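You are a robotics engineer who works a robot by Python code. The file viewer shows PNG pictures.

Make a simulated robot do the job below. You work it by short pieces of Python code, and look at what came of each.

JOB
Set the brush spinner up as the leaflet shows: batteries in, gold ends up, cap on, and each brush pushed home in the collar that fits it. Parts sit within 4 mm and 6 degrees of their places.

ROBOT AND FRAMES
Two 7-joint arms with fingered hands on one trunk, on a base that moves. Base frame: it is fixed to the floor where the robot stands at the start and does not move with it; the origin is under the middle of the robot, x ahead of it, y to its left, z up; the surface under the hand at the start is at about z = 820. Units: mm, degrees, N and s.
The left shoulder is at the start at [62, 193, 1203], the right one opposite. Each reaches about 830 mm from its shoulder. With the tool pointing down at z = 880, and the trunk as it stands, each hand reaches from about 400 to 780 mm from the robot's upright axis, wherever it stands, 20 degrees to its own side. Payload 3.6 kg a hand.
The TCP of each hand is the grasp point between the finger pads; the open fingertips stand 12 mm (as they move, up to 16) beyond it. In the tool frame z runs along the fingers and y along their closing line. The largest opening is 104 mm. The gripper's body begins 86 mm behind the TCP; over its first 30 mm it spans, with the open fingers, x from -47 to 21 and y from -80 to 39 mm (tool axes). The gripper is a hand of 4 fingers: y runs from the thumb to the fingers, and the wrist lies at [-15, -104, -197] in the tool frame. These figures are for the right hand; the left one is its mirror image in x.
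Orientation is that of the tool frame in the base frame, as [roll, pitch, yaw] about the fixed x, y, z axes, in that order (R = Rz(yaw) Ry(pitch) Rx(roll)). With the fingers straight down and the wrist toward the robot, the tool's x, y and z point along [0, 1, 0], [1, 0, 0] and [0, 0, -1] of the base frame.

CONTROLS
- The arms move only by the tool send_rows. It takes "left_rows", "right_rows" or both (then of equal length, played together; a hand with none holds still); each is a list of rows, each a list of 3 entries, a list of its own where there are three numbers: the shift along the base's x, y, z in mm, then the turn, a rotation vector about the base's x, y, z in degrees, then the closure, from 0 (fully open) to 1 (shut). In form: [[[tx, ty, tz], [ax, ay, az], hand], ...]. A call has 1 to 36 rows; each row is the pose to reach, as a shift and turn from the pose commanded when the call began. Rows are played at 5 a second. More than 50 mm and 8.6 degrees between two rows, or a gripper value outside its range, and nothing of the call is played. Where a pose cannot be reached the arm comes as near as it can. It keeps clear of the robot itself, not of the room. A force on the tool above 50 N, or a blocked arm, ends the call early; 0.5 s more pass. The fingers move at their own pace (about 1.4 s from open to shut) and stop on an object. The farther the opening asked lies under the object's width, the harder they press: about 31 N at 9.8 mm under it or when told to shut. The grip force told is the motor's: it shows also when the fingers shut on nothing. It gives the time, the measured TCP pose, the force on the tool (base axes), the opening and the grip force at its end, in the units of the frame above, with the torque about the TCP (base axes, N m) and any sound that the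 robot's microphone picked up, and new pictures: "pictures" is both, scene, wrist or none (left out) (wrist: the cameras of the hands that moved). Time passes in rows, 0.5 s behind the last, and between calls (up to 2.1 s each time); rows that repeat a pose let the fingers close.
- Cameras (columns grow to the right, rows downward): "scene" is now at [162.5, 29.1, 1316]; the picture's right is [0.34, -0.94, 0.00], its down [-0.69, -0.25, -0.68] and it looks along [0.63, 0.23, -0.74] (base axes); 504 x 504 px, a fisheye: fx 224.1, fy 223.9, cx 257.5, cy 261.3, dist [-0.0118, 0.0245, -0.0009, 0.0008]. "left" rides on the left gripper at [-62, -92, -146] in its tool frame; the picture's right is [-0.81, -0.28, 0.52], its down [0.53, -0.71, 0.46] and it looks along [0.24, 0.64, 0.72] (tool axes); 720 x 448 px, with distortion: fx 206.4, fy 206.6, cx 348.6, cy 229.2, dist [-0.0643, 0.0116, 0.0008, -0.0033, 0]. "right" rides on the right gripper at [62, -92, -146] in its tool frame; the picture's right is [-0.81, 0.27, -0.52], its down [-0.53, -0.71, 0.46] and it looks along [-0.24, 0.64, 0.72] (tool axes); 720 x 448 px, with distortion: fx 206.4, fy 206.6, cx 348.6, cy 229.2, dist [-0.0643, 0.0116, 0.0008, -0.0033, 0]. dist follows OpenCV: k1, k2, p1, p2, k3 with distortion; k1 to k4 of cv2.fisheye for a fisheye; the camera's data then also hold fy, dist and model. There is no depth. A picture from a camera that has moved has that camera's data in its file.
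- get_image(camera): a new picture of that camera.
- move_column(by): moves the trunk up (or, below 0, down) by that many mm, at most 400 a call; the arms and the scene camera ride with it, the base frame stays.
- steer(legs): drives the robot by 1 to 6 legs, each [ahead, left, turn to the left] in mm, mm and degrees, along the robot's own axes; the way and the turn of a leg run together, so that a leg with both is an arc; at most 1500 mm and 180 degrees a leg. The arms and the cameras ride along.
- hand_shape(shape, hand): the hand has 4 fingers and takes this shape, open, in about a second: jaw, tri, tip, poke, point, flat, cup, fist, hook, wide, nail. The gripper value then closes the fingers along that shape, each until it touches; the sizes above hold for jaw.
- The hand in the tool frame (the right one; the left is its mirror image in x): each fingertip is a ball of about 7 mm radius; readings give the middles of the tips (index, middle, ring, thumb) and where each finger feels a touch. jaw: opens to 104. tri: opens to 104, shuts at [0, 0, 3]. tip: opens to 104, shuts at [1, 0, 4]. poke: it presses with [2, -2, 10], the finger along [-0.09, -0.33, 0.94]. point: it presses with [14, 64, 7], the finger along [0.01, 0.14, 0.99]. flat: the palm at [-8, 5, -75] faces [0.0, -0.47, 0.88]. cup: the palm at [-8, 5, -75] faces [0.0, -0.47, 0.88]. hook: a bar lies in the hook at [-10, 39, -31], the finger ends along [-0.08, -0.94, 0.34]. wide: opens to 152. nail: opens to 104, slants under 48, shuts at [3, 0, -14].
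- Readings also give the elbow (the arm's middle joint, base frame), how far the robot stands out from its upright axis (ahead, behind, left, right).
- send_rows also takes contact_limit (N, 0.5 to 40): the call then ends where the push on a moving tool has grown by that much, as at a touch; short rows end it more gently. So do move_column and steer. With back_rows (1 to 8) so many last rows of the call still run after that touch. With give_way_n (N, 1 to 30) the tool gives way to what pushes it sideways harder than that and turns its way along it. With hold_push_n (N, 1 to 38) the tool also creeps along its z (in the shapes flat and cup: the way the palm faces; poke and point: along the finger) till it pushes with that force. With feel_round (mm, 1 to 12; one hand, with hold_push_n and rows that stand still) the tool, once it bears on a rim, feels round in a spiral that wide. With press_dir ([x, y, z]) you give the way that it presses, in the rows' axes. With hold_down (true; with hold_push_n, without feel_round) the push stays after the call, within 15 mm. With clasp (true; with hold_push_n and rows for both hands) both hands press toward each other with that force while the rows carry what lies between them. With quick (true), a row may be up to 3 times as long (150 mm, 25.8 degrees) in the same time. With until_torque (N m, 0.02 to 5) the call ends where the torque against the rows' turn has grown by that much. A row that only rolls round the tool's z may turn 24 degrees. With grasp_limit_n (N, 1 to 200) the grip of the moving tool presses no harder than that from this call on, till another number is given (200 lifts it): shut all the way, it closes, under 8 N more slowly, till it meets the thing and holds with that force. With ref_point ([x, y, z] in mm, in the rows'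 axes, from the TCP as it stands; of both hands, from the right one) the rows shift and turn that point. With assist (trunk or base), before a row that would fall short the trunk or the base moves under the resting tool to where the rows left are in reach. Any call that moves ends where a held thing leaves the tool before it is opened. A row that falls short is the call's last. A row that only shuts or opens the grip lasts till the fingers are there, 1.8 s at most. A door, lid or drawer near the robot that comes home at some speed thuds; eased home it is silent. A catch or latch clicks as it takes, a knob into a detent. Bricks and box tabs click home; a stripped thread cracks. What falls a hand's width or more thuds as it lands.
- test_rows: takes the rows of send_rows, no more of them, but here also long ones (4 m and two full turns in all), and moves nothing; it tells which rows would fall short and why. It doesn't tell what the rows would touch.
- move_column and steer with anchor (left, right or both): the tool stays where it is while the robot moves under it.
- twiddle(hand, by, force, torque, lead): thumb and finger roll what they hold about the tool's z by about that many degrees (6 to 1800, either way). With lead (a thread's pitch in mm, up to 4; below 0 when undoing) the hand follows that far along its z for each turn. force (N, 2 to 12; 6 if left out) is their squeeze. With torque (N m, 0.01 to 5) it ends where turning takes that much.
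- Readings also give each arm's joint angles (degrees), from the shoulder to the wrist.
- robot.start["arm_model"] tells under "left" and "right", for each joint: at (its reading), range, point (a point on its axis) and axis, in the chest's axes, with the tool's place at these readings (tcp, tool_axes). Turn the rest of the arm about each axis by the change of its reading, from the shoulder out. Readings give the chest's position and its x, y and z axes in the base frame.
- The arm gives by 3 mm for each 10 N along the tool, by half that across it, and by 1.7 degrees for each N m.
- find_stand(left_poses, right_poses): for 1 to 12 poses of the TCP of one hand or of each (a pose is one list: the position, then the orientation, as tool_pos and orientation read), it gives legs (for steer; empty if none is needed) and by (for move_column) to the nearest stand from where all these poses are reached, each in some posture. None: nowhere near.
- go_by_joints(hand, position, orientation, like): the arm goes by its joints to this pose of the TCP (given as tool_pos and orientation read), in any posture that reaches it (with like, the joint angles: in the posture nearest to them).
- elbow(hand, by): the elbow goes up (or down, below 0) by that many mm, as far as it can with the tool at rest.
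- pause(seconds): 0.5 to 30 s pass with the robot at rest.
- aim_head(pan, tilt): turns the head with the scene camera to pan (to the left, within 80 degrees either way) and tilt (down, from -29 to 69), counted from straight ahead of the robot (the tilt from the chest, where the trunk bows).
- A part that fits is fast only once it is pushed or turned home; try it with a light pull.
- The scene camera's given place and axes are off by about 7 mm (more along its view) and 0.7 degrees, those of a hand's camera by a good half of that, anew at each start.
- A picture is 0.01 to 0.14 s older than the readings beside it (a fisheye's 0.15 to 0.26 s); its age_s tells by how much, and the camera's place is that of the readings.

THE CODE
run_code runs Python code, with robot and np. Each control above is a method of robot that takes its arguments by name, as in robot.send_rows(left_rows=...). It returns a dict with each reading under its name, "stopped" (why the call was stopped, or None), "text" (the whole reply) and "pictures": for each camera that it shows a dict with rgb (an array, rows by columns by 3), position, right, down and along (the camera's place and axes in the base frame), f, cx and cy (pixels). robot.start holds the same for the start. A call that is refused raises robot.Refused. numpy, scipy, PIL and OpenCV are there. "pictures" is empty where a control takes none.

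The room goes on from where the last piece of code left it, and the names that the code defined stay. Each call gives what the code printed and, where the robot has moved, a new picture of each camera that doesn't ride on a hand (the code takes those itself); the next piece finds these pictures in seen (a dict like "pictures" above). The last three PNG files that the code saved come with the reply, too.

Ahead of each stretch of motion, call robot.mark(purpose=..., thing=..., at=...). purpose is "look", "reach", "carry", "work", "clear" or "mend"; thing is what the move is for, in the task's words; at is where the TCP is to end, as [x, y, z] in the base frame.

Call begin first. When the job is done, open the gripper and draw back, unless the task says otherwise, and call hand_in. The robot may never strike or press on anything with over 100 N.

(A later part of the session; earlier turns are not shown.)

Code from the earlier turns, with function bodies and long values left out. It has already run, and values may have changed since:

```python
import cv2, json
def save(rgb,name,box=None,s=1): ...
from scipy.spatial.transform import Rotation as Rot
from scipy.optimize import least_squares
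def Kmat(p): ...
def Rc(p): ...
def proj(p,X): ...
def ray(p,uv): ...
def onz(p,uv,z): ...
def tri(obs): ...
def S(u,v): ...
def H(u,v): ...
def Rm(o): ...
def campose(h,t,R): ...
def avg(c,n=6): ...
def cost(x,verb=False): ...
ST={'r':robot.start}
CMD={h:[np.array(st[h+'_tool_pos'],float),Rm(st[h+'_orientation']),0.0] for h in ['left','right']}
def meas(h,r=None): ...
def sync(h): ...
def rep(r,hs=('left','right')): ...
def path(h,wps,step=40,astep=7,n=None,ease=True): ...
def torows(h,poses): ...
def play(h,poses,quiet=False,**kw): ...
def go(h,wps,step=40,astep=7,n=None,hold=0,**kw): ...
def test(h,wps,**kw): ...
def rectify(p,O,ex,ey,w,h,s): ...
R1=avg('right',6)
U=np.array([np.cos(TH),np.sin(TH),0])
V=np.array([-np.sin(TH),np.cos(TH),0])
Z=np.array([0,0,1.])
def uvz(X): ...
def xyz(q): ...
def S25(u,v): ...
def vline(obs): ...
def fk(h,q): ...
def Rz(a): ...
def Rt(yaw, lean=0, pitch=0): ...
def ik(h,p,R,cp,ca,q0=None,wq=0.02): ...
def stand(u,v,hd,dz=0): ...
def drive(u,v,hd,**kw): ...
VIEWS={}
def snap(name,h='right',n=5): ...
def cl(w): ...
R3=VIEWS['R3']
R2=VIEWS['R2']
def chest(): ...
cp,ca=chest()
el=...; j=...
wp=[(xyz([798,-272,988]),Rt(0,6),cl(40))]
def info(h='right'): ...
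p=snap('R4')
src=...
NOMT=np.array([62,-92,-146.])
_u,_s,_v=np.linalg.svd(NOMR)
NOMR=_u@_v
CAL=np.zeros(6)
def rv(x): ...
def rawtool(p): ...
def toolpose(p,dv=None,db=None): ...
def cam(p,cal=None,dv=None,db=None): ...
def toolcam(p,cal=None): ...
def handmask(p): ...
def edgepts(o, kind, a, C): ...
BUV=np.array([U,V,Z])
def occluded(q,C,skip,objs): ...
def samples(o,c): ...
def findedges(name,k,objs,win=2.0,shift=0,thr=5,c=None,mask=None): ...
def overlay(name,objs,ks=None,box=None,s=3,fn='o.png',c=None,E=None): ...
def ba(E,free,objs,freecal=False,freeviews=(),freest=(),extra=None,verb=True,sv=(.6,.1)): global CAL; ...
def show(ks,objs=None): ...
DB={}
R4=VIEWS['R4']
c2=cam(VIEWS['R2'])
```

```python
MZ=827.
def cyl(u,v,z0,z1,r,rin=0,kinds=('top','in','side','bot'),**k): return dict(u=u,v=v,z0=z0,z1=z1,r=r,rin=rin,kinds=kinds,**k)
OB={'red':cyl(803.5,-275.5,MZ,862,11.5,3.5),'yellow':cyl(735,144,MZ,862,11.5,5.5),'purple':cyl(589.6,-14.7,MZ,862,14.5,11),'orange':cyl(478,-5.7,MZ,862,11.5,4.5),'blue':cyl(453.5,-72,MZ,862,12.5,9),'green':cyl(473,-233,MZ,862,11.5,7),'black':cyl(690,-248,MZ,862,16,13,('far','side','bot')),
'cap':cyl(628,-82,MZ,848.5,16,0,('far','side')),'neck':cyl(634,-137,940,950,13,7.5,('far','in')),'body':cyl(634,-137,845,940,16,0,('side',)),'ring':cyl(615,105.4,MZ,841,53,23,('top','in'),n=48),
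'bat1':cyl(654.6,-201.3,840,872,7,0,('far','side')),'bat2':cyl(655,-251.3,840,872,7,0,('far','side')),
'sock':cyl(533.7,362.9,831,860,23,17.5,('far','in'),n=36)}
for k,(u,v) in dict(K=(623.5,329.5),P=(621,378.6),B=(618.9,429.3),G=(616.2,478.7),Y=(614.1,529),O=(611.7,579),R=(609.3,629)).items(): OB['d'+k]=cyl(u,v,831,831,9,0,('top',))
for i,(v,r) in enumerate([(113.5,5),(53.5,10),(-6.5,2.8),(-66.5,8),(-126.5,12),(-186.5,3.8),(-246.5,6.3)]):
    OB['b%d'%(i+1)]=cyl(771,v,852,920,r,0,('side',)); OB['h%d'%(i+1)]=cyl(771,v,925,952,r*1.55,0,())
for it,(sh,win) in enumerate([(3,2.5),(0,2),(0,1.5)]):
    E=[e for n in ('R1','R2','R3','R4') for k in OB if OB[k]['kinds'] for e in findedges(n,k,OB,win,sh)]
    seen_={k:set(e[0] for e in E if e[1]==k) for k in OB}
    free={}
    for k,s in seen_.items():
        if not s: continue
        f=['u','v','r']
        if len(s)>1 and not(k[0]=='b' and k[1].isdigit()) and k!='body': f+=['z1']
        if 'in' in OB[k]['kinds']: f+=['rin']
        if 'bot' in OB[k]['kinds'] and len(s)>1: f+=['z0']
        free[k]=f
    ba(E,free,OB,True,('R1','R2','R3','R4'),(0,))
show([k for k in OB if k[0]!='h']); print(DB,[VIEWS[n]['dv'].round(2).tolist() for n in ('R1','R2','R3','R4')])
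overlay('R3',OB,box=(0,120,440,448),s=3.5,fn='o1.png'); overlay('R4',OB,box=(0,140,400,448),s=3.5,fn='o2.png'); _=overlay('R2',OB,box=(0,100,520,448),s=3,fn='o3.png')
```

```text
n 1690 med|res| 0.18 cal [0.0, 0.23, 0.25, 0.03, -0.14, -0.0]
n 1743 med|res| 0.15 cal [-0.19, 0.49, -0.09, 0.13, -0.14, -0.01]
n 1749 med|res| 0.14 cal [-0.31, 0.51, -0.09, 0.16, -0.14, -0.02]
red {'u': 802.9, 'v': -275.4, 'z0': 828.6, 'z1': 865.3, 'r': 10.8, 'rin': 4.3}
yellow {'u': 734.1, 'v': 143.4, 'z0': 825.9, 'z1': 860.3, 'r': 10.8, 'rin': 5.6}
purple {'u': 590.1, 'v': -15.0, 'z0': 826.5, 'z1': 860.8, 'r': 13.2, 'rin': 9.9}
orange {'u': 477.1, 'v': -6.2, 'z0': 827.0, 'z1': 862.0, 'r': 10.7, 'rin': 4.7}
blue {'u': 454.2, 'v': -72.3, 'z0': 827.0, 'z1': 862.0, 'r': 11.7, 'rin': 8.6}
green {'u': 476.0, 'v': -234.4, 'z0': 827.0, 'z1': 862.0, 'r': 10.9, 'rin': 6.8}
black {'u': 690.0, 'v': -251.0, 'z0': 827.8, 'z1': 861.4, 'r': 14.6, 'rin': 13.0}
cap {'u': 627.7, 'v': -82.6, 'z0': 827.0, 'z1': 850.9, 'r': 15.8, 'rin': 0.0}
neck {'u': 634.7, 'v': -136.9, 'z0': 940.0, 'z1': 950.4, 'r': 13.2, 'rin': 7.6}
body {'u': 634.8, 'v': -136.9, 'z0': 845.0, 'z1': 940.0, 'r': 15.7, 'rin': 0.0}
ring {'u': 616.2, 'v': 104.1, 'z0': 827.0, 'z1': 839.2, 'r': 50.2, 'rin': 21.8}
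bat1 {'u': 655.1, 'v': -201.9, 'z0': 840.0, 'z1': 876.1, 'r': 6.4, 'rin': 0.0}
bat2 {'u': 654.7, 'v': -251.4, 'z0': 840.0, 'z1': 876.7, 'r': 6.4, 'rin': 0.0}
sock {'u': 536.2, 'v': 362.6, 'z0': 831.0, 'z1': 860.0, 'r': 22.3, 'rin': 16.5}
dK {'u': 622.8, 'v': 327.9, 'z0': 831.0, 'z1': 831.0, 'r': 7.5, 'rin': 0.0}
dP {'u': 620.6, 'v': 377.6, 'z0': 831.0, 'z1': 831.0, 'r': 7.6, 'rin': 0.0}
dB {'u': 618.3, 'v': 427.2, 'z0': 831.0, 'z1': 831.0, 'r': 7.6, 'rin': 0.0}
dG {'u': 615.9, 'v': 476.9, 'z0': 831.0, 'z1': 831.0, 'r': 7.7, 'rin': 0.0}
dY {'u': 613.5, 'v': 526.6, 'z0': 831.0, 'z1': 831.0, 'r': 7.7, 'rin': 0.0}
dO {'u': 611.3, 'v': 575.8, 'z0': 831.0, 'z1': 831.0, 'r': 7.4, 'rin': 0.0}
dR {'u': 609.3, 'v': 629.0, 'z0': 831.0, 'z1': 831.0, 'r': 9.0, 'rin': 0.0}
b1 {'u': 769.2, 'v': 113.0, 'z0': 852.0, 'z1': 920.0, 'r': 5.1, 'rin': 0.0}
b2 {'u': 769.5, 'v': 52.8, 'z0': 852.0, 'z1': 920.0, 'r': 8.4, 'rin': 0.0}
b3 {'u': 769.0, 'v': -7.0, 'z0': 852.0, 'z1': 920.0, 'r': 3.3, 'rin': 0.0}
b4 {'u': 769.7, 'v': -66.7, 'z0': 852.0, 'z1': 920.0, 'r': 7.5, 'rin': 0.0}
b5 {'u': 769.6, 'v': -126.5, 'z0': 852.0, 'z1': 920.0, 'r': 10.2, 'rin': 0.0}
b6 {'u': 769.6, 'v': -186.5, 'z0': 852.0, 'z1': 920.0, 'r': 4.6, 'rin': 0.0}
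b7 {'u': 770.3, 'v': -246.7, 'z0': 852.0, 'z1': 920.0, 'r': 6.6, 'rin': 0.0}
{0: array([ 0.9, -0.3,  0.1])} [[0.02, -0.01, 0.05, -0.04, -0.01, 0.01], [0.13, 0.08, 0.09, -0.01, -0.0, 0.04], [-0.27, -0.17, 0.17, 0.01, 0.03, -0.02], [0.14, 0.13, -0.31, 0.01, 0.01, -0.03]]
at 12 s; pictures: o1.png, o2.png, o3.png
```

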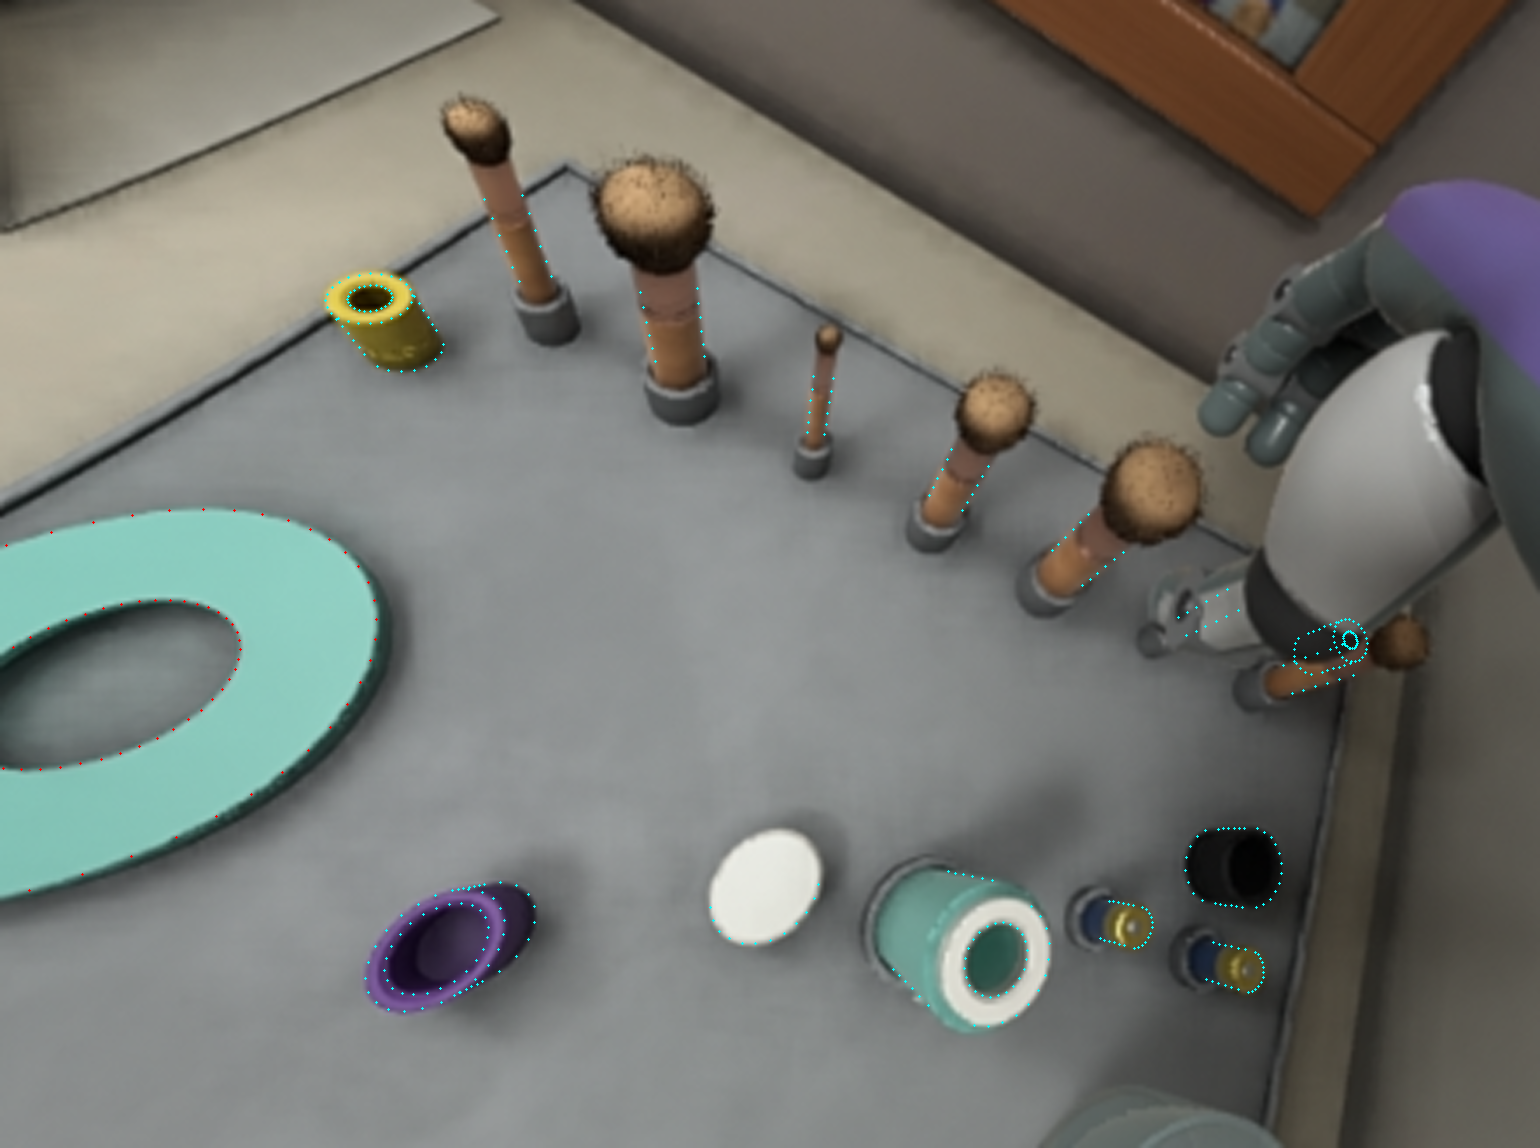

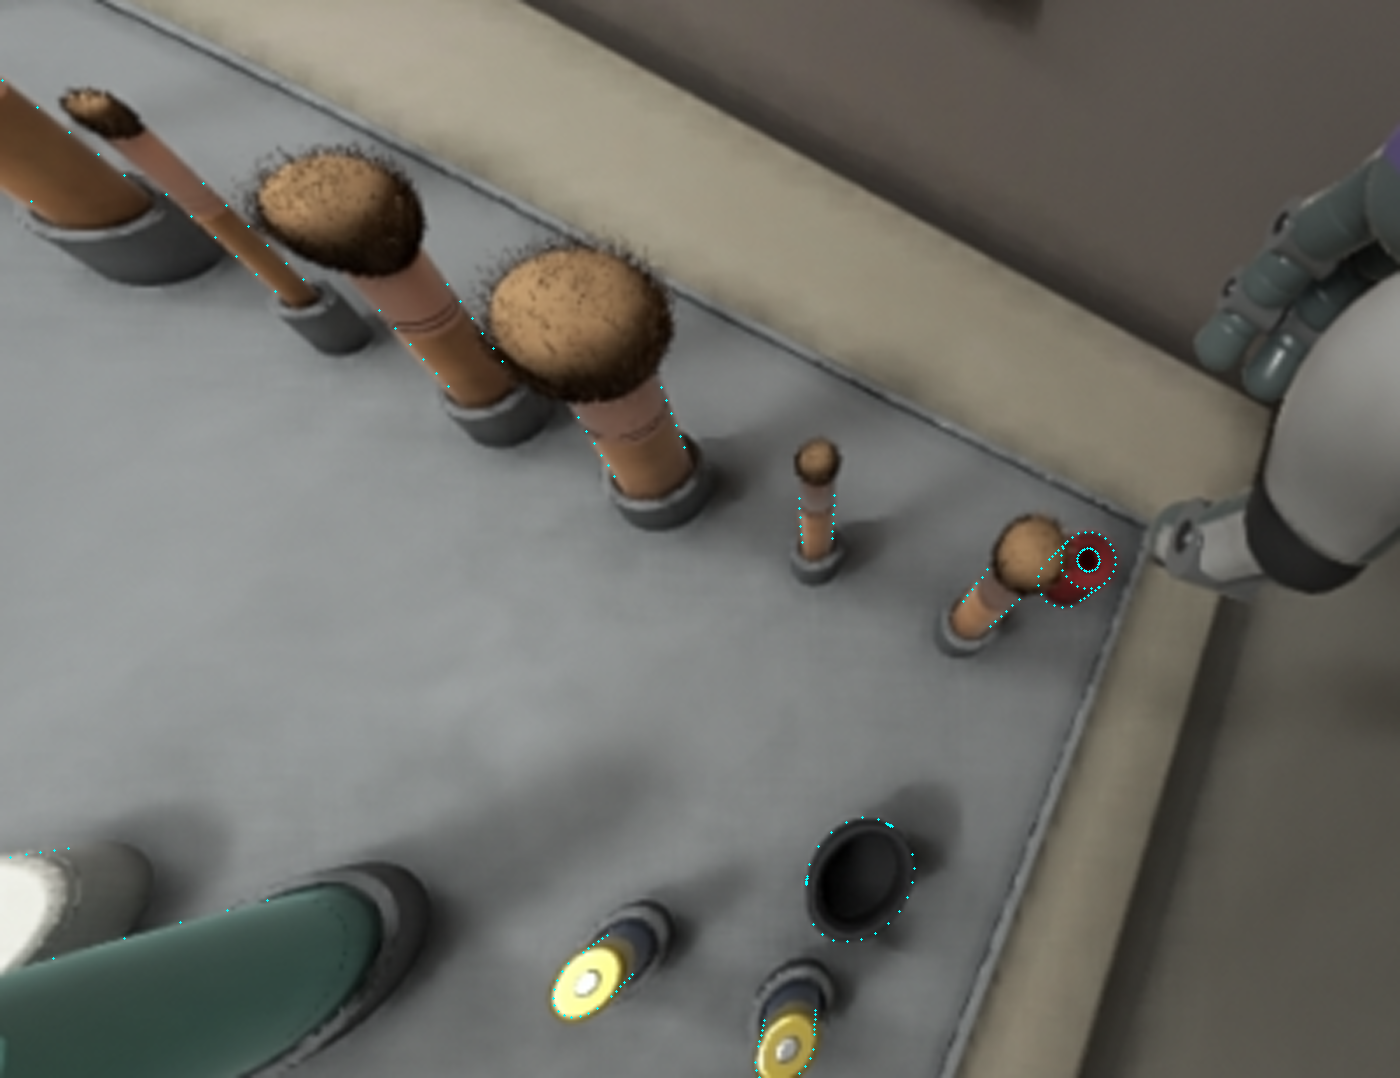

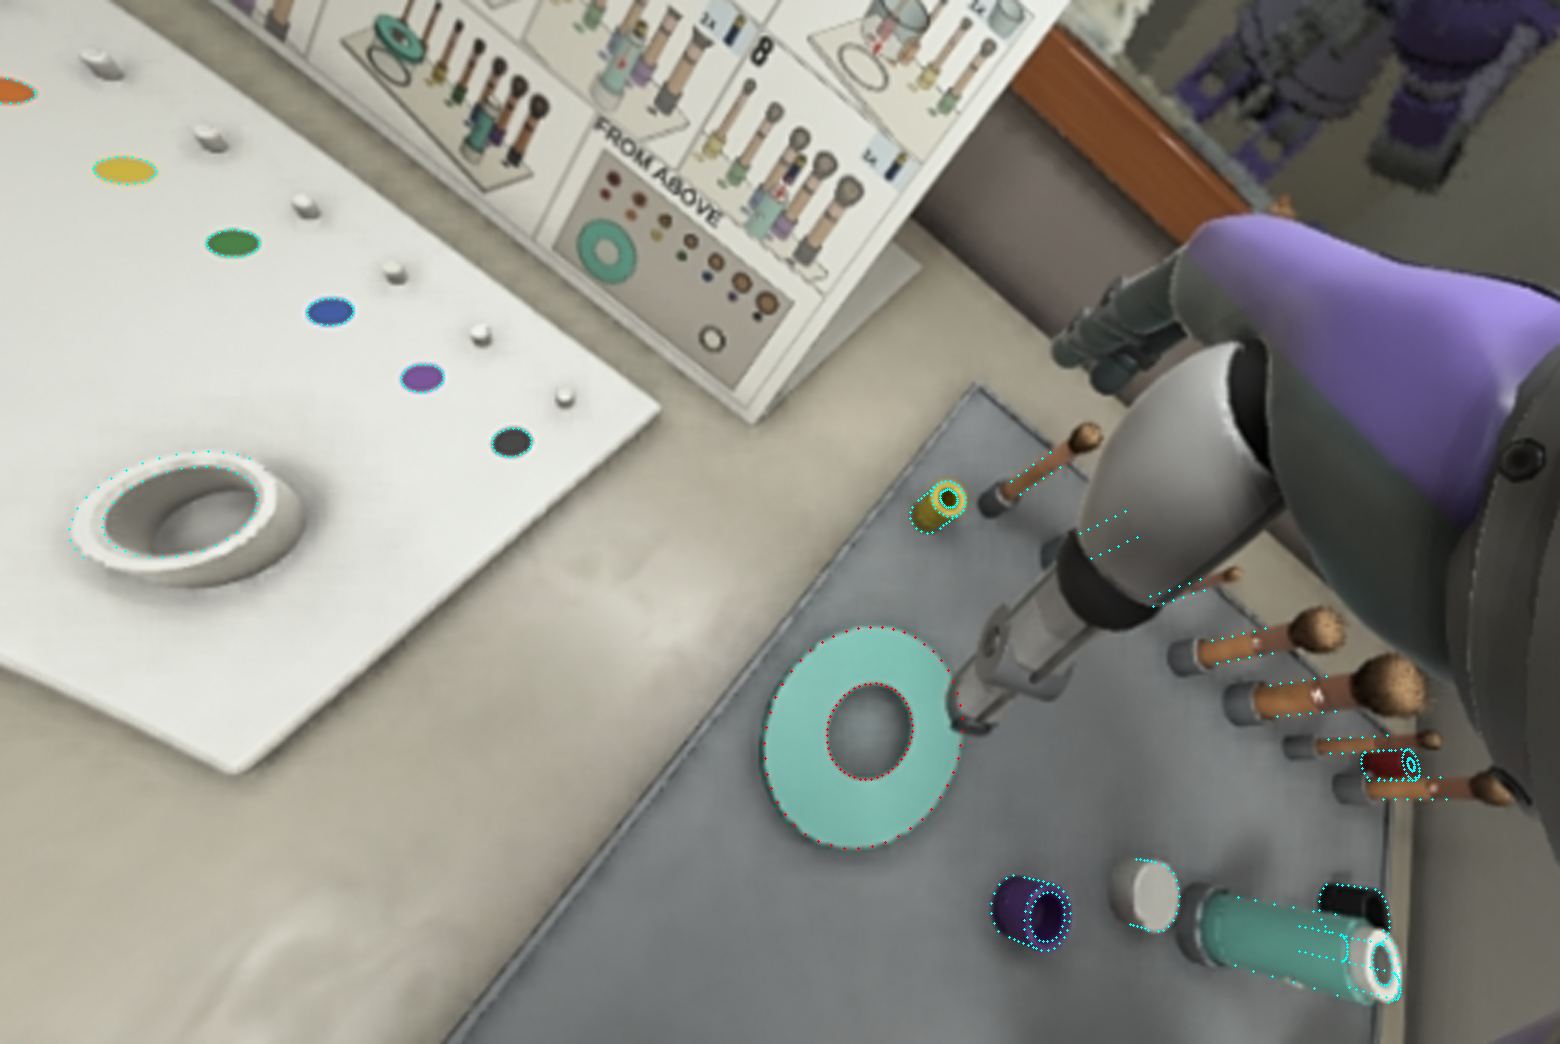

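```python
def tipview(names,fn='o1.png',box=(325,200,395,310),s=9):
    ims=[]
    for n in names:
        p=VIEWS[n]; c=toolcam(p)
        im=cv2.resize(np.clip(p['rgb']*1.5,0,255).astype(np.uint8)[box[1]:box[3],box[0]:box[2]],None,fx=s,fy=s,interpolation=cv2.INTER_CUBIC)
        for i in (0,1,3):
            t=p['tips'][i]; d=t-c['position']; d/=np.linalg.norm(d); a=np.cross(d,[1,0,0]); a/=np.linalg.norm(a); b=np.cross(d,a)
            for x in (proj(c,[t+7*(a*np.cos(w)+b*np.sin(w)) for w in np.linspace(0,6.283,24)])-box[:2]+.5)*s-.5: cv2.circle(im,(int(x[0]),int(x[1])),2,(255,255,0),-1)
        ims.append(im)
    save(np.hstack(ims),fn)
tipview(['R2','R3','R4'],s=8)
print(vline([(cam(R1),H(800,342)),(cam(R1),H(1140,18)),(cam(R3),H(1085,385)),(cam(R3),H(1430,218)),(cam(R4),H(935,360)),(cam(R4),H(1360,10)),(cam(R2),H(1160,240))][:6]))
print(uvz(onz(cam(R4),H(660,760),822)),uvz(onz(cam(R3),H(785,780),822)))
```

```text
(array([ 975. , -377.2,    0. ]), array([ 0.5, -1.7, -2.9,  2.7,  1.7, -0.3]))
[ 729.3 -350.9  822. ] [ 684.9 -350.7  822. ]
at 12 s; pictures: o1.png
```

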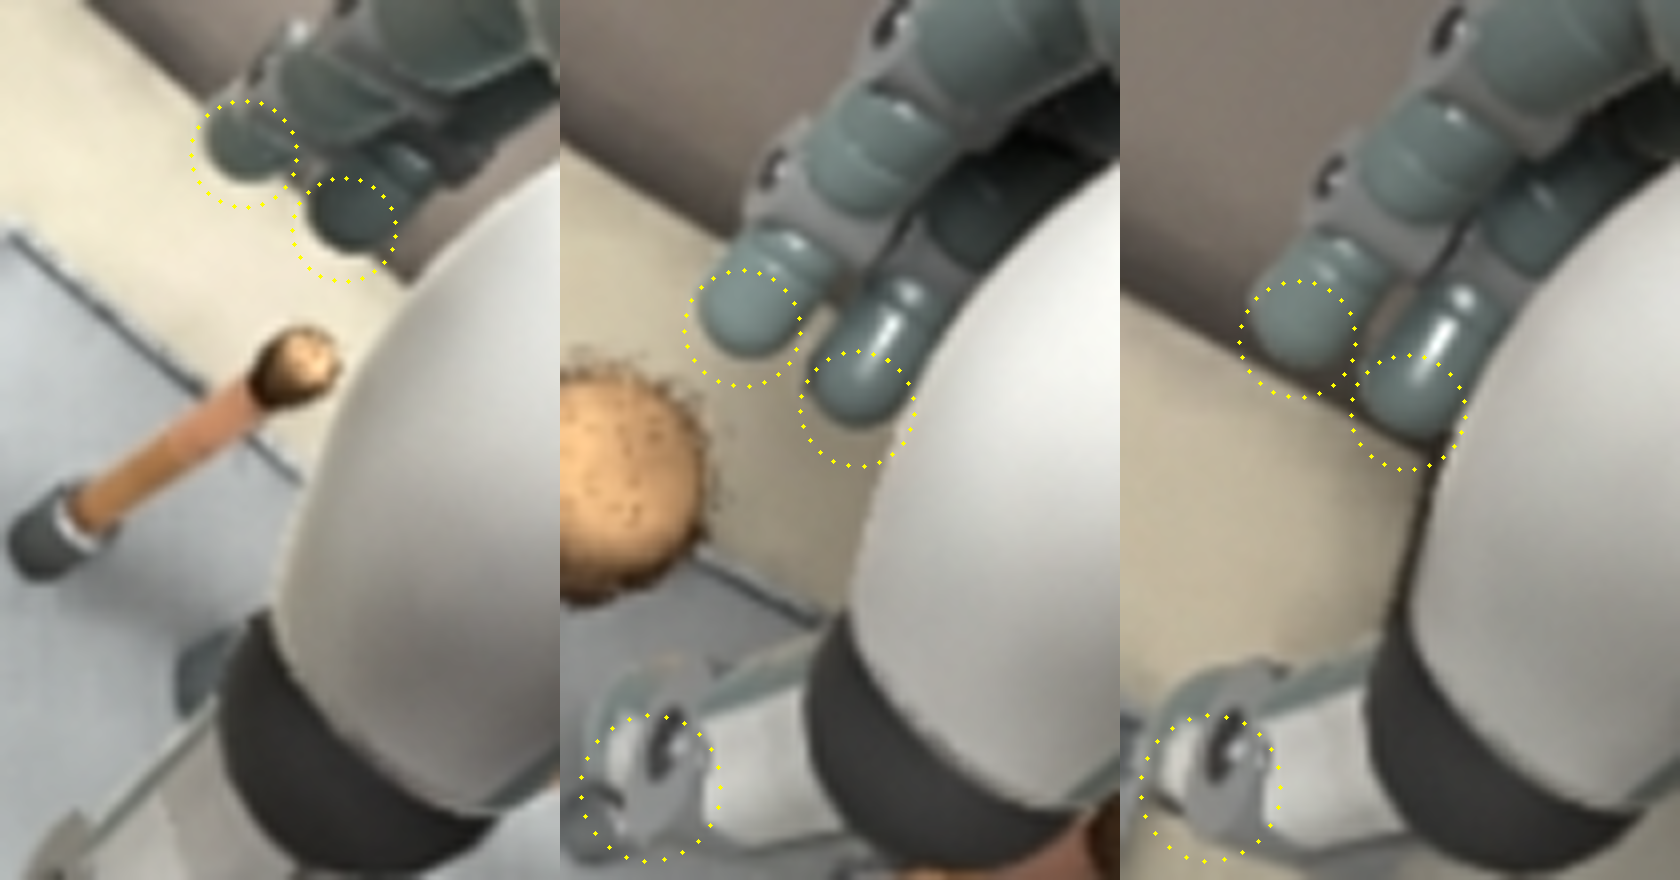

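```python
def bx(x,y,box=(325,200),s=8): return np.array([(x+.5)/s-.5+box[0],(y+.5)/s-.5+box[1]])
TIPOBS=[('R2',0,bx(250,140)),('R2',1,bx(355,212)),('R3',0,bx(191,307)),('R3',1,bx(300,378)),('R4',0,bx(181,321)),('R4',1,bx(293,391))]
def tipres(ob,cal): return np.concatenate([(proj(toolcam(VIEWS[n],cal),VIEWS[n]['tips'][i])[0]-uv)/0.8 for n,i,uv in TIPOBS])
OB['red']['z1']=861; OB['red']['z0']=827; free['red']=['u','v','rin']
for it in range(2):
    ba(E,free,OB,True,('R1','R2','R3','R4'),(0,),extra=tipres)
print(tipres(OB,CAL)*.8)
z1=np.mean([OB[k]['z1'] for k in('yellow','purple','black')]); OB['red']['z1']=z1; OB['red']['z0']=z1-34
ba([e for e in E if e[1]=='red'],{'red':['u','v','rin']},OB)
show(['red','yellow','purple','black','b7','ring','neck'])
```

```text
n 1749 med|res| 0.14 cal [-1.6, -0.53, 2.34, 0.18, -0.07, 0.01]
n 1749 med|res| 0.14 cal [-1.67, -0.41, 2.57, 0.19, -0.1, -0.01]
[-0.  -0.8 -0.6 -0.3 -0.3  0.   0.5  1.3  0.3 -0.4  0.2  0.1]
n 106 med|res| 0.32 cal [-1.67, -0.41, 2.57, 0.19, -0.1, -0.01]
red {'u': 803.4, 'v': -277.5, 'z0': 823.9, 'z1': 857.9, 'r': 10.8, 'rin': 4.3}
yellow {'u': 733.1, 'v': 142.3, 'z0': 823.2, 'z1': 857.6, 'r': 10.8, 'rin': 5.6}
purple {'u': 589.0, 'v': -16.0, 'z0': 823.6, 'z1': 858.0, 'r': 13.2, 'rin': 9.9}
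black {'u': 688.9, 'v': -252.0, 'z0': 824.6, 'z1': 858.1, 'r': 14.6, 'rin': 13.0}
b7 {'u': 769.2, 'v': -247.8, 'z0': 852.0, 'z1': 920.0, 'r': 6.6, 'rin': 0.0}
ring {'u': 615.1, 'v': 103.1, 'z0': 827.0, 'z1': 836.5, 'r': 50.2, 'rin': 21.8}
neck {'u': 633.7, 'v': -138.0, 'z0': 940.0, 'z1': 947.4, 'r': 13.2, 'rin': 7.6}
at 12 s; pictures: none, as the robot has not moved
```

```python
def fixcmd(name,w=1.0):
    # bring my record of the commanded pose in line with where the tool really is
    t,R=toolpose(VIEWS[name]); d=t-CMD['right'][0]; dr=Rot.from_matrix(R@CMD['right'][1].T).as_rotvec(degrees=True)
    CMD['right'][0]=CMD['right'][0]+w*d; CMD['right'][1]=rv(w*dr)@CMD['right'][1]; print('offset',uvz(d),np.round(dr,2).tolist())
fixcmd('R4')
g=xyz([802.6,-278,850])
r=go('right',[(xyz([802.6,-279.5,950]),Rt(0,6),cl(38)),(xyz([802.6,-279,900]),None,None)],step=30)
if not r['stopped']:
    p=snap('R5'); p['st']=1; info()
    _=overlay('R5',OB,['red','b7','b6'],box=(230,200,420,380),s=6,fn='o1.png')
```

```text
offset [ 0.8 -1.6  1.3] [0.03, 0.12, -0.09]
t 13.9 stopped None []
  right [842.2, -114.8, 898.6] [-179.9, -6.1, 101.2] F [0.3, -0.3, 0.7] T [-0.02, 0.04, 0.01] w 37.9 g 0.0 elb [461.6, -148.2, 1055.5]
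tcp [ 803.4 -277.6  898.6] cmd [ 802.6 -279.   900. ] elbow [ 423.6 -235.8 1055.5] q [69.9, 40.1, -1.4, 52.5, 42.4, -67.8, -11.8] tips [[7.8, 25.9, 4.3], [-9.1, 26.2, 4.2], [-24.3, -6.4, -55.1], [0.1, -27.1, 2.6]] {}
at 14 s; pictures: scene, o1.png
```

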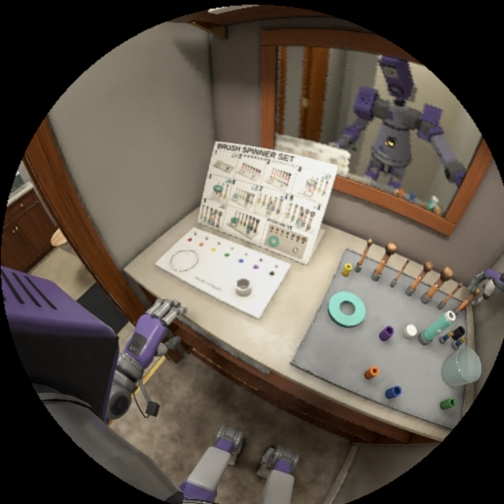

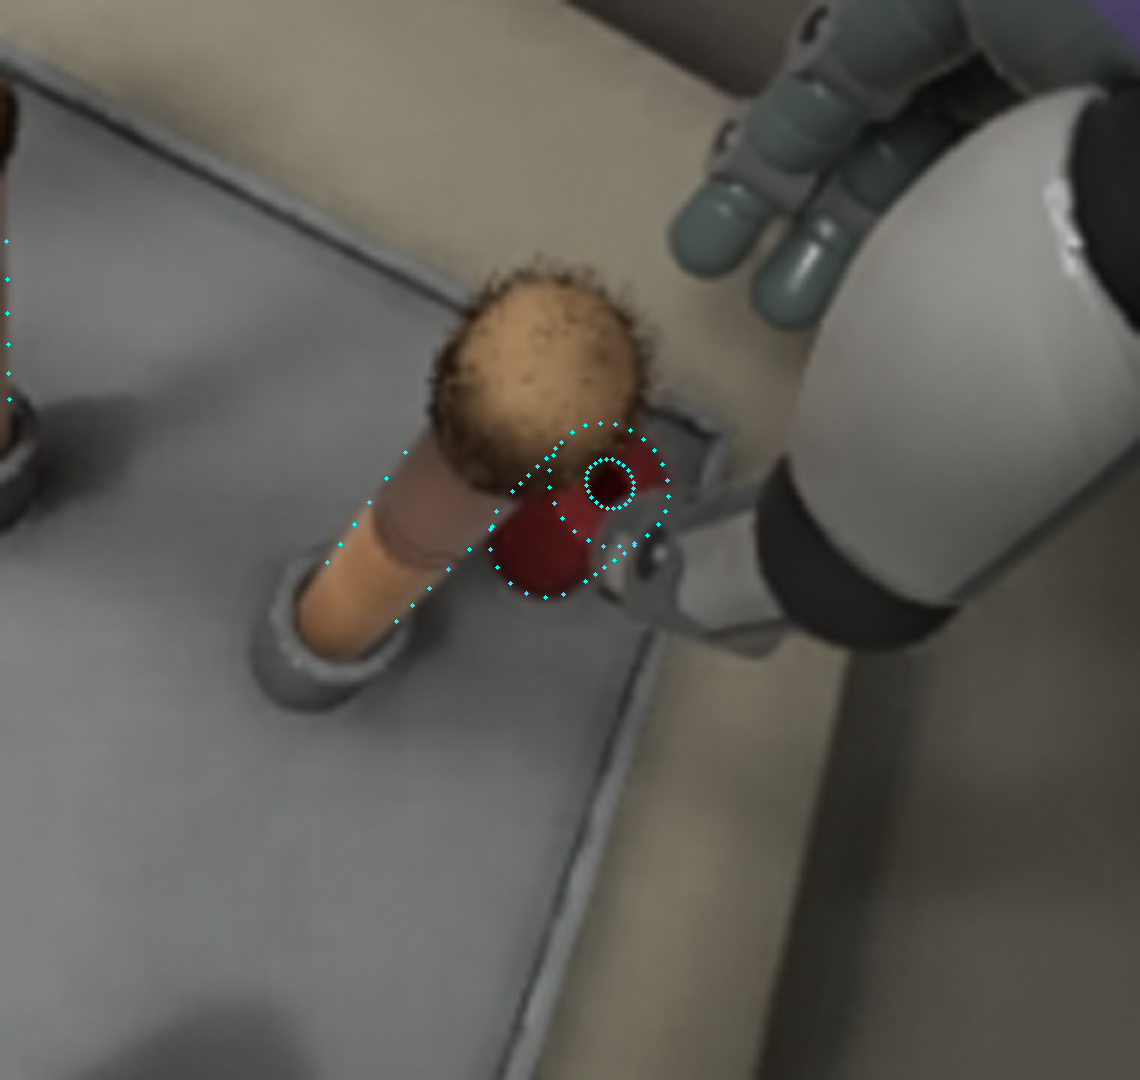

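```python
r=go('right',[(xyz([802.4,-278.3,850.5]),None,None)],step=12,contact_limit=3); info()
if not r['stopped']:
    p=snap('R6'); p['st']=1
    r=go('right',[(None,None,cl(6))],grasp_limit_n=18); info()
    p=snap('R7'); p['st']=1
    a=overlay('R6',OB,['red','b7'],box=(270,180,420,330),s=5,fn=None); b=overlay('R7',OB,['red','b7'],box=(270,180,420,330),s=5,fn=None); save(np.hstack([a,b]),'o1.png')
    print(r['text'])
```

```text
t 16.3 stopped None []
  right [840.8, -115.9, 850.4] [-179.9, -6.1, 101.2] F [-0.9, 0.5, -0.1] T [-0.02, -0.01, -0.03] w 37.9 g 0.1 elb [459.1, -140.6, 1044.5]
tcp [ 801.8 -278.4  850.4] cmd [ 802.4 -278.3  850.5] elbow [ 422.7 -227.8 1044.5] q [68.2, 37.9, -1.2, 46.2, 42.9, -60.9, -15.7] tips [[7.8, 25.9, 4.3], [-9.1, 26.2, 4.2], [-24.3, -6.4, -55.1], [0.1, -27.1, 2.6]] {}
t 17.6 stopped None []
  right [840.7, -115.8, 850.4] [-179.9, -6.1, 101.2] F [0.1, 0.1, 0.0] T [-0.01, -0.01, 0.02] w 15.3 g 12.8 elb [459.1, -140.6, 1044.5]
tcp [ 801.7 -278.3  850.4] cmd [ 802.4 -278.3  850.5] elbow [ 422.7 -227.8 1044.5] q [68.2, 37.9, -1.2, 46.3, 42.9, -60.9, -15.7] tips [[8.2, 13.1, 5.0], [-9.0, 14.7, 4.6], [-25.2, -7.5, -59.9], [0.4, -16.0, 2.4]] {'right_touch': [[5.8, 9.1, 3.7], [-7.8, 8.0, 4.6], None, [-1.3, -10.7, 2.2]]}
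clock: 17.6
left_tool_pos: [258.7, 481.5, 866.5]
left_orientation: [135.1, 0.3, 111.4]
left_ft_force: [0.1, -0.4, -0.2]
left_mean force: [-0.06, -0.15, 0.0]
left_ft_torque: [0.02, 0.0, 0.0]
left_width: 62.7
left_gripper_force: 0.0
left_shape: jaw
left_fingertips: [[-6.0, 37.4, 3.9], [11.3, 37.5, 4.5], [26.7, 38.7, -0.3], [0.2, -38.7, 3.8]]
left_joint angles: [-37.0, 14.6, 13.4, 134.5, 26.6, 7.9, -6.7]
left_elbow: [-194.4, 313.8, 1035.8]
right_tool_pos: [840.7, -115.8, 850.4]
right_orientation: [-179.9, -6.1, 101.2]
right_ft_force: [0.1, 0.1, 0.0]
right_mean force: [-0.16, 0.02, 0.31]
right_ft_torque: [-0.01, -0.01, 0.02]
right_width: 15.3
right_gripper_force: 12.8
right_shape: tri
right_fingertips: [[8.2, 13.1, 5.0], [-9.0, 14.7, 4.6], [-25.2, -7.5, -59.9], [0.4, -16.0, 2.4]]
right_touch: [[5.8, 9.1, 3.7], [-7.8, 8.0, 4.6], -, [-1.3, -10.7, 2.2]]
right_joint angles: [68.2, 37.9, -1.2, 46.3, 42.9, -60.9, -15.7]
right_elbow: [459.1, -140.6, 1044.5]
right joints allow a turn about the tool's z of: [80.0, -20.0]
trunk travel left (down, up): [-435.0, 102.0]
robot x, y, heading: [80.4, 126.3, 21.7]
stands out: [670.0, 260.0, 351.0, 566.0]
chest position: [125.2, 141.5, 1212.6]
chest axes: [[0.8439, 0.33, -0.423], [-0.3641, 0.9313, 0.0], [0.394, 0.154, 0.9061]]
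head pan, tilt: [20.1, 47.5]
at 18 s; pictures: scene, o1.png
```

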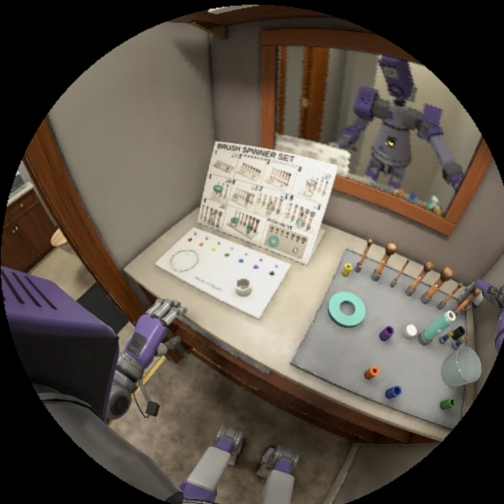

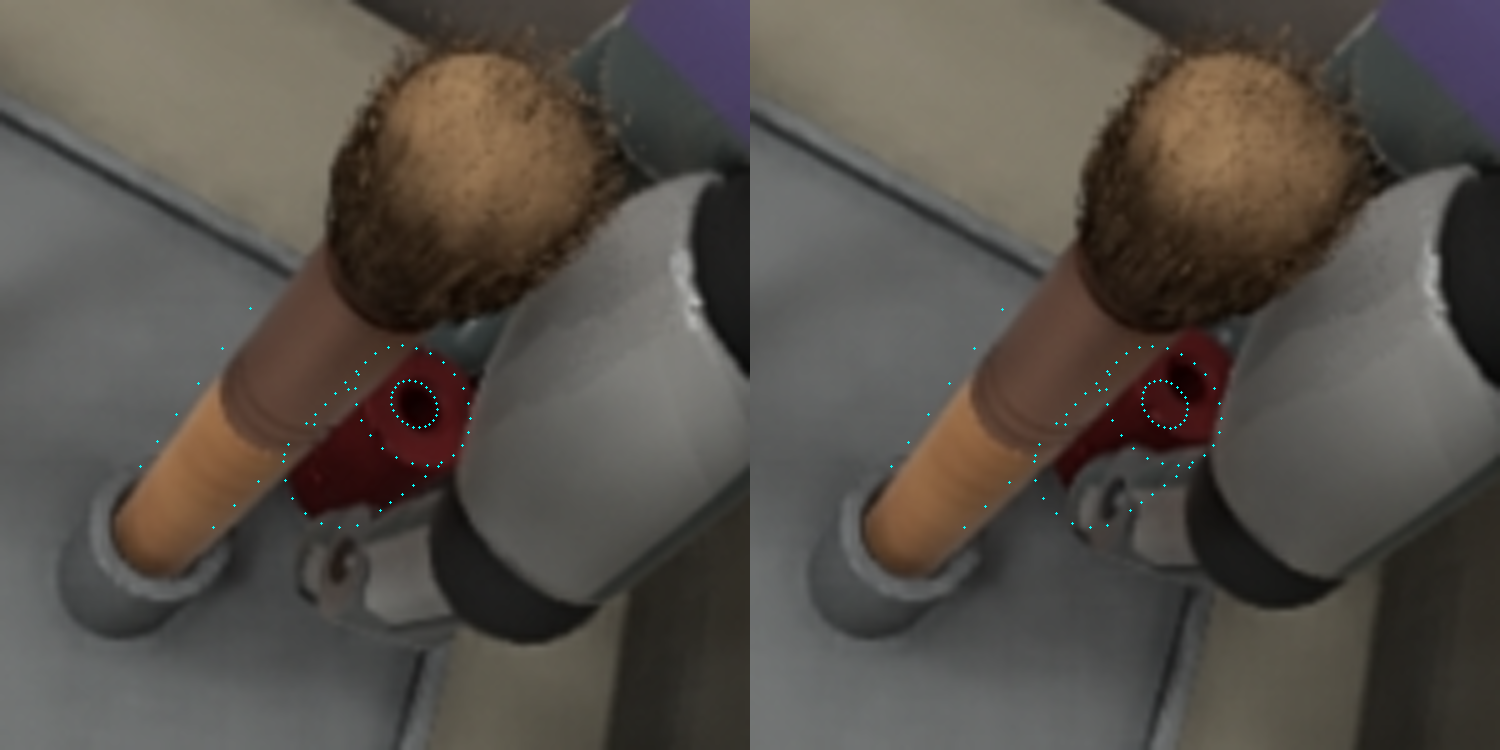

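```python
robot.mark(purpose='carry',thing='red collar',at=list(xyz([640,628,856])))
r=go('right',[(xyz([802.4,-279,900]),None,None),(xyz([802,-279,975]),None,None),(xyz([780,-240,1012]),None,None),(xyz([680,-70,1012]),Rt(10,6),None)],step=35); info()
p=snap('R8'); p['st']=1
save(p['rgb'],'r.png',None,2); save(p['rgb'],'r2.png',(305,220,395,310),11)
```

```text
t 20.7 stopped None []
  right [680.0, 67.4, 1011.4] [179.7, -6.0, 111.6] F [1.1, 0.3, 0.1] T [0.01, -0.03, -0.01] w 16.1 g 12.4 elb [432.0, -142.6, 1009.1]
tcp [ 680.   -67.1 1011.4] cmd [ 680.  -70. 1012.] elbow [ 395.7 -224.5 1009.1] q [58.9, 36.0, -4.8, 112.0, 40.9, -100.0, 21.0] tips [[9.0, 12.9, 4.0], [-8.7, 13.6, 2.8], [-24.3, -4.5, -66.3], [0.4, -16.0, 2.4]] {'right_touch': [[7.4, 9.4, 3.1], [-7.0, 8.4, 3.6], None, [-1.2, -11.2, 2.3]]}
at 21 s; pictures: scene, r.png, r2.png
```

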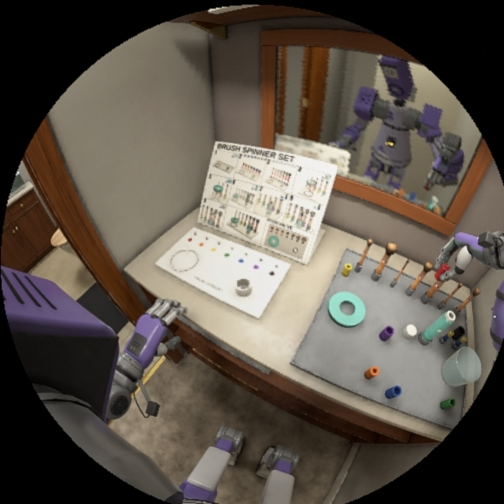

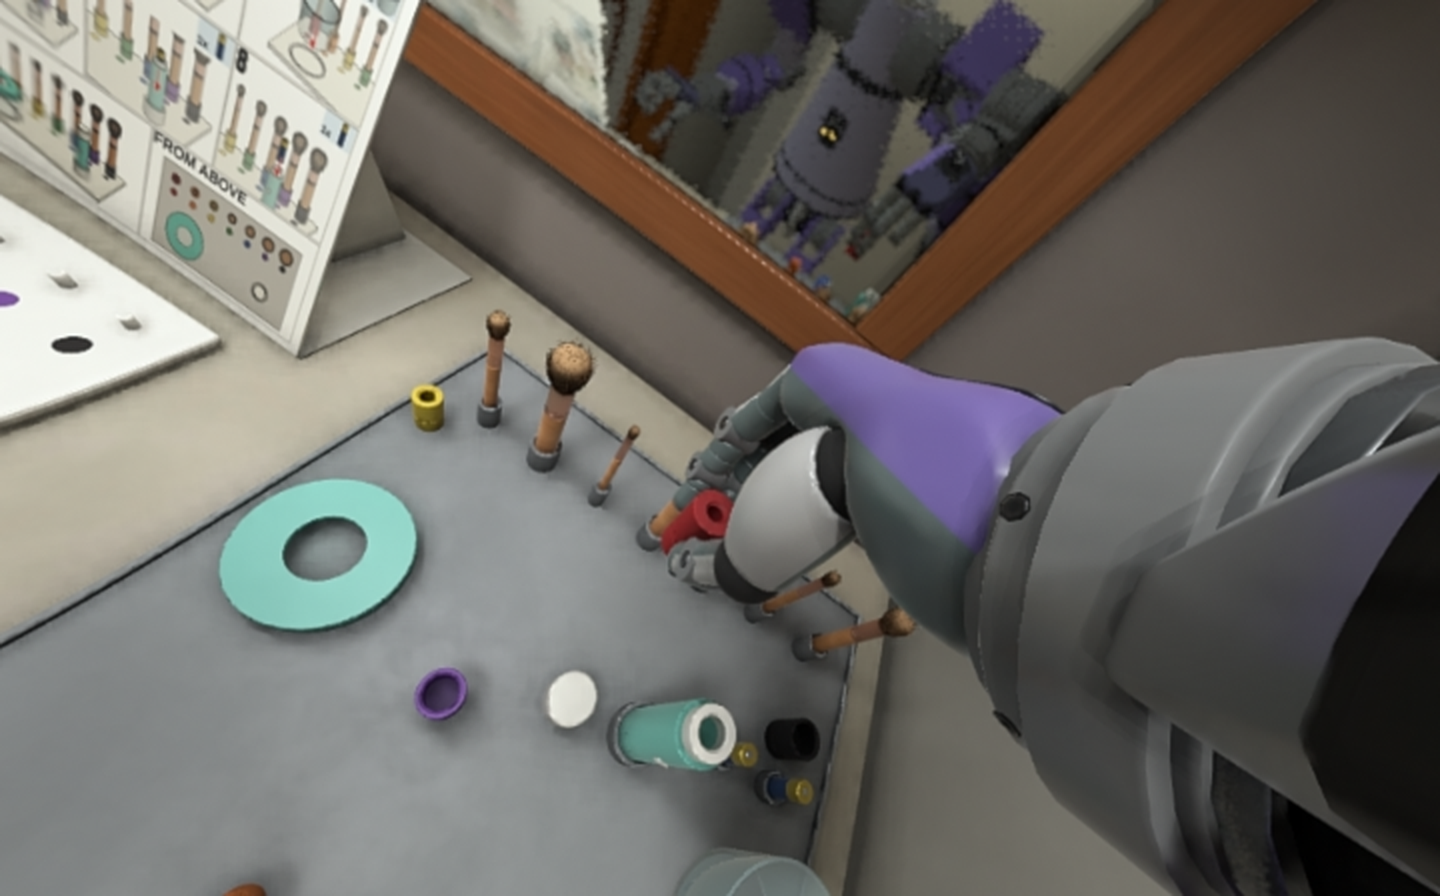

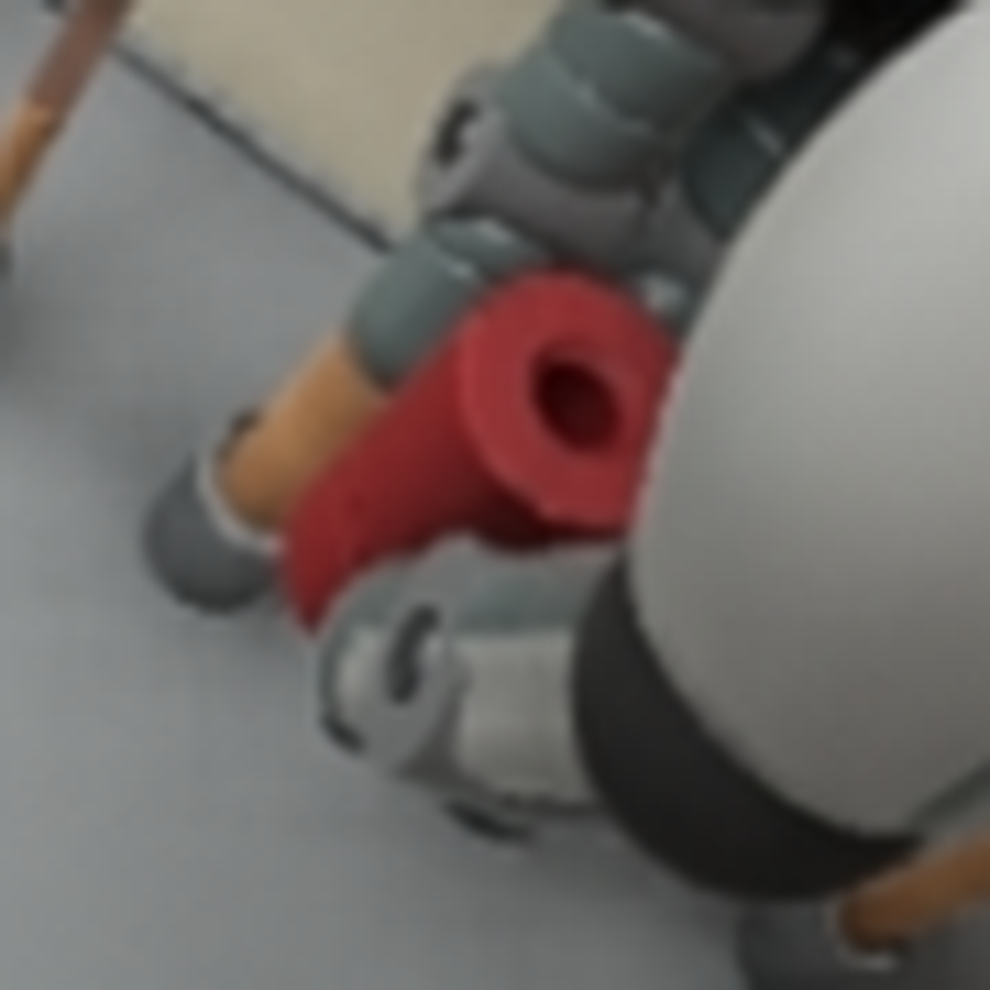

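```python
src2=r'''
def frame(ax,ay):
    return Rot.from_euler('xy',[ax,ay],degrees=True).as_matrix()
def curve(kind,x,r,z,C,n=240,z2=None,r2=None):
    # x: [cx,cy,ztop,ax,ay]; axis passes (cx,cy,3.5); z measured down from the top
    F=frame(x[3],x[4]); a=F[:,2]; P0_=np.array([x[0],x[1],3.5]); T=P0_+a*x[2]
    if kind=='c':
        w=np.linspace(0,2*np.pi,n); return T+a*z+r*(np.outer(np.cos(w),F[:,0])+np.outer(np.sin(w),F[:,1]))
    d=C-T; d=d-a*(d@a); D=np.linalg.norm(d); d/=D; e=np.cross(a,d)*(1 if kind=='l' else -1); c_=r/D
    return T+np.outer(np.linspace(z,z2,n),a)+np.outer(np.linspace(r,r2 or r,n),c_*d+np.sqrt(1-c_*c_)*e)
def cdist(poly,pts):
    a=poly[:-1]; b=poly[1:]-a; d=pts[:,None]-a[None]; t=np.clip((d*b).sum(-1)/((b*b).sum(-1)+1e-12),0,1); e=d-t[...,None]*b; n=np.linalg.norm(e,axis=-1); i=n.argmin(1); k=np.arange(len(pts))
    return n[k,i]*np.sign(b[i,0]*e[k,i,1]-b[i,1]*e[k,i,0])
def axisdist(x,p):
    a=frame(x[3],x[4])[:,2]; return np.linalg.norm(np.cross(p-np.array([x[0],x[1],3.5]),a))
'''
exec(src2)
p=VIEWS['R8']; c=toolcam(p); f_=lambda L:np.array([bx(x,y,(305,220),11) for x,y in L])
top=f_([(462,380),(470,330),(510,290),(560,272),(620,290),(660,325),(475,440),(520,495),(590,528)]); side=f_([(450,330),(400,388),(350,435),(300,495)]); bot=f_([(283,550),(290,600),(310,632)]); hole=f_([(575,403)])
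def res(x,wp=1):
    s1=cdist(proj(c,curve('l',x,11,0,c['position'],z2=34)),side); s2=cdist(proj(c,curve('r',x,11,0,c['position'],z2=34)),side)
    return np.r_[cdist(proj(c,curve('c',x,11,0,None)),top)/.4,(s1 if abs(s1).sum()<abs(s2).sum() else s2)/.4,cdist(proj(c,curve('c',x,11,34,None)),bot)/.4,wp*x[0]/1.,wp*(x[1]+.5)/1.5]
for wp_ in (1,0.05):
    s=least_squares(res,[0,0,-14,0,0],args=(wp_,)); print(s.x,s.fun, np.sqrt(np.diag(np.linalg.inv(s.jac.T@s.jac))))
    print('axis',frame(*s.x[3:])[:,2].round(3).tolist(),[axisdist(s.x,t).round(1) for t in p['tips'][[0,1,3]]])
print('vertical at the grasp, in tool axes',np.round(VIEWS['R6']['R'].T@[0,0,-1],3).tolist())
sc=avg('scene',6); l=avg('left',4); save(sc['rgb'],'s.png',(415,235,475,295),14); save(l['rgb'],'l.png',None,2)
```

```text
[ -1.1   2.1 -18.3   3.1  -5.9] [ 0.5  1.   1.9 -0.   0.   1.  -0.6 -0.2  1.   1.   0.4  1.4  1.6  0.5  0.8  1.8 -1.1  1.8] [0.3 0.9 1.2 0.6 0.6]
axis [-0.102, -0.054, 0.993] [np.float64(14.7), np.float64(13.7), np.float64(18.2)]
[ -1.7   4.1 -15.7   3.4  -5.6] [ 0.5  1.   1.7 -0.5 -0.7  0.1 -0.8 -0.6  0.4  0.9  0.3  1.3  1.9  0.4  0.4  1.2 -0.1  0.2] [0.4 1.2 1.6 0.6 0.6]
axis [-0.098, -0.06, 0.993] [np.float64(13.9), np.float64(11.8), np.float64(20.2)]
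vertical at the grasp, in tool axes [-0.106, 0.002, 0.994]
at 21 s; pictures: s.png, l.png
```

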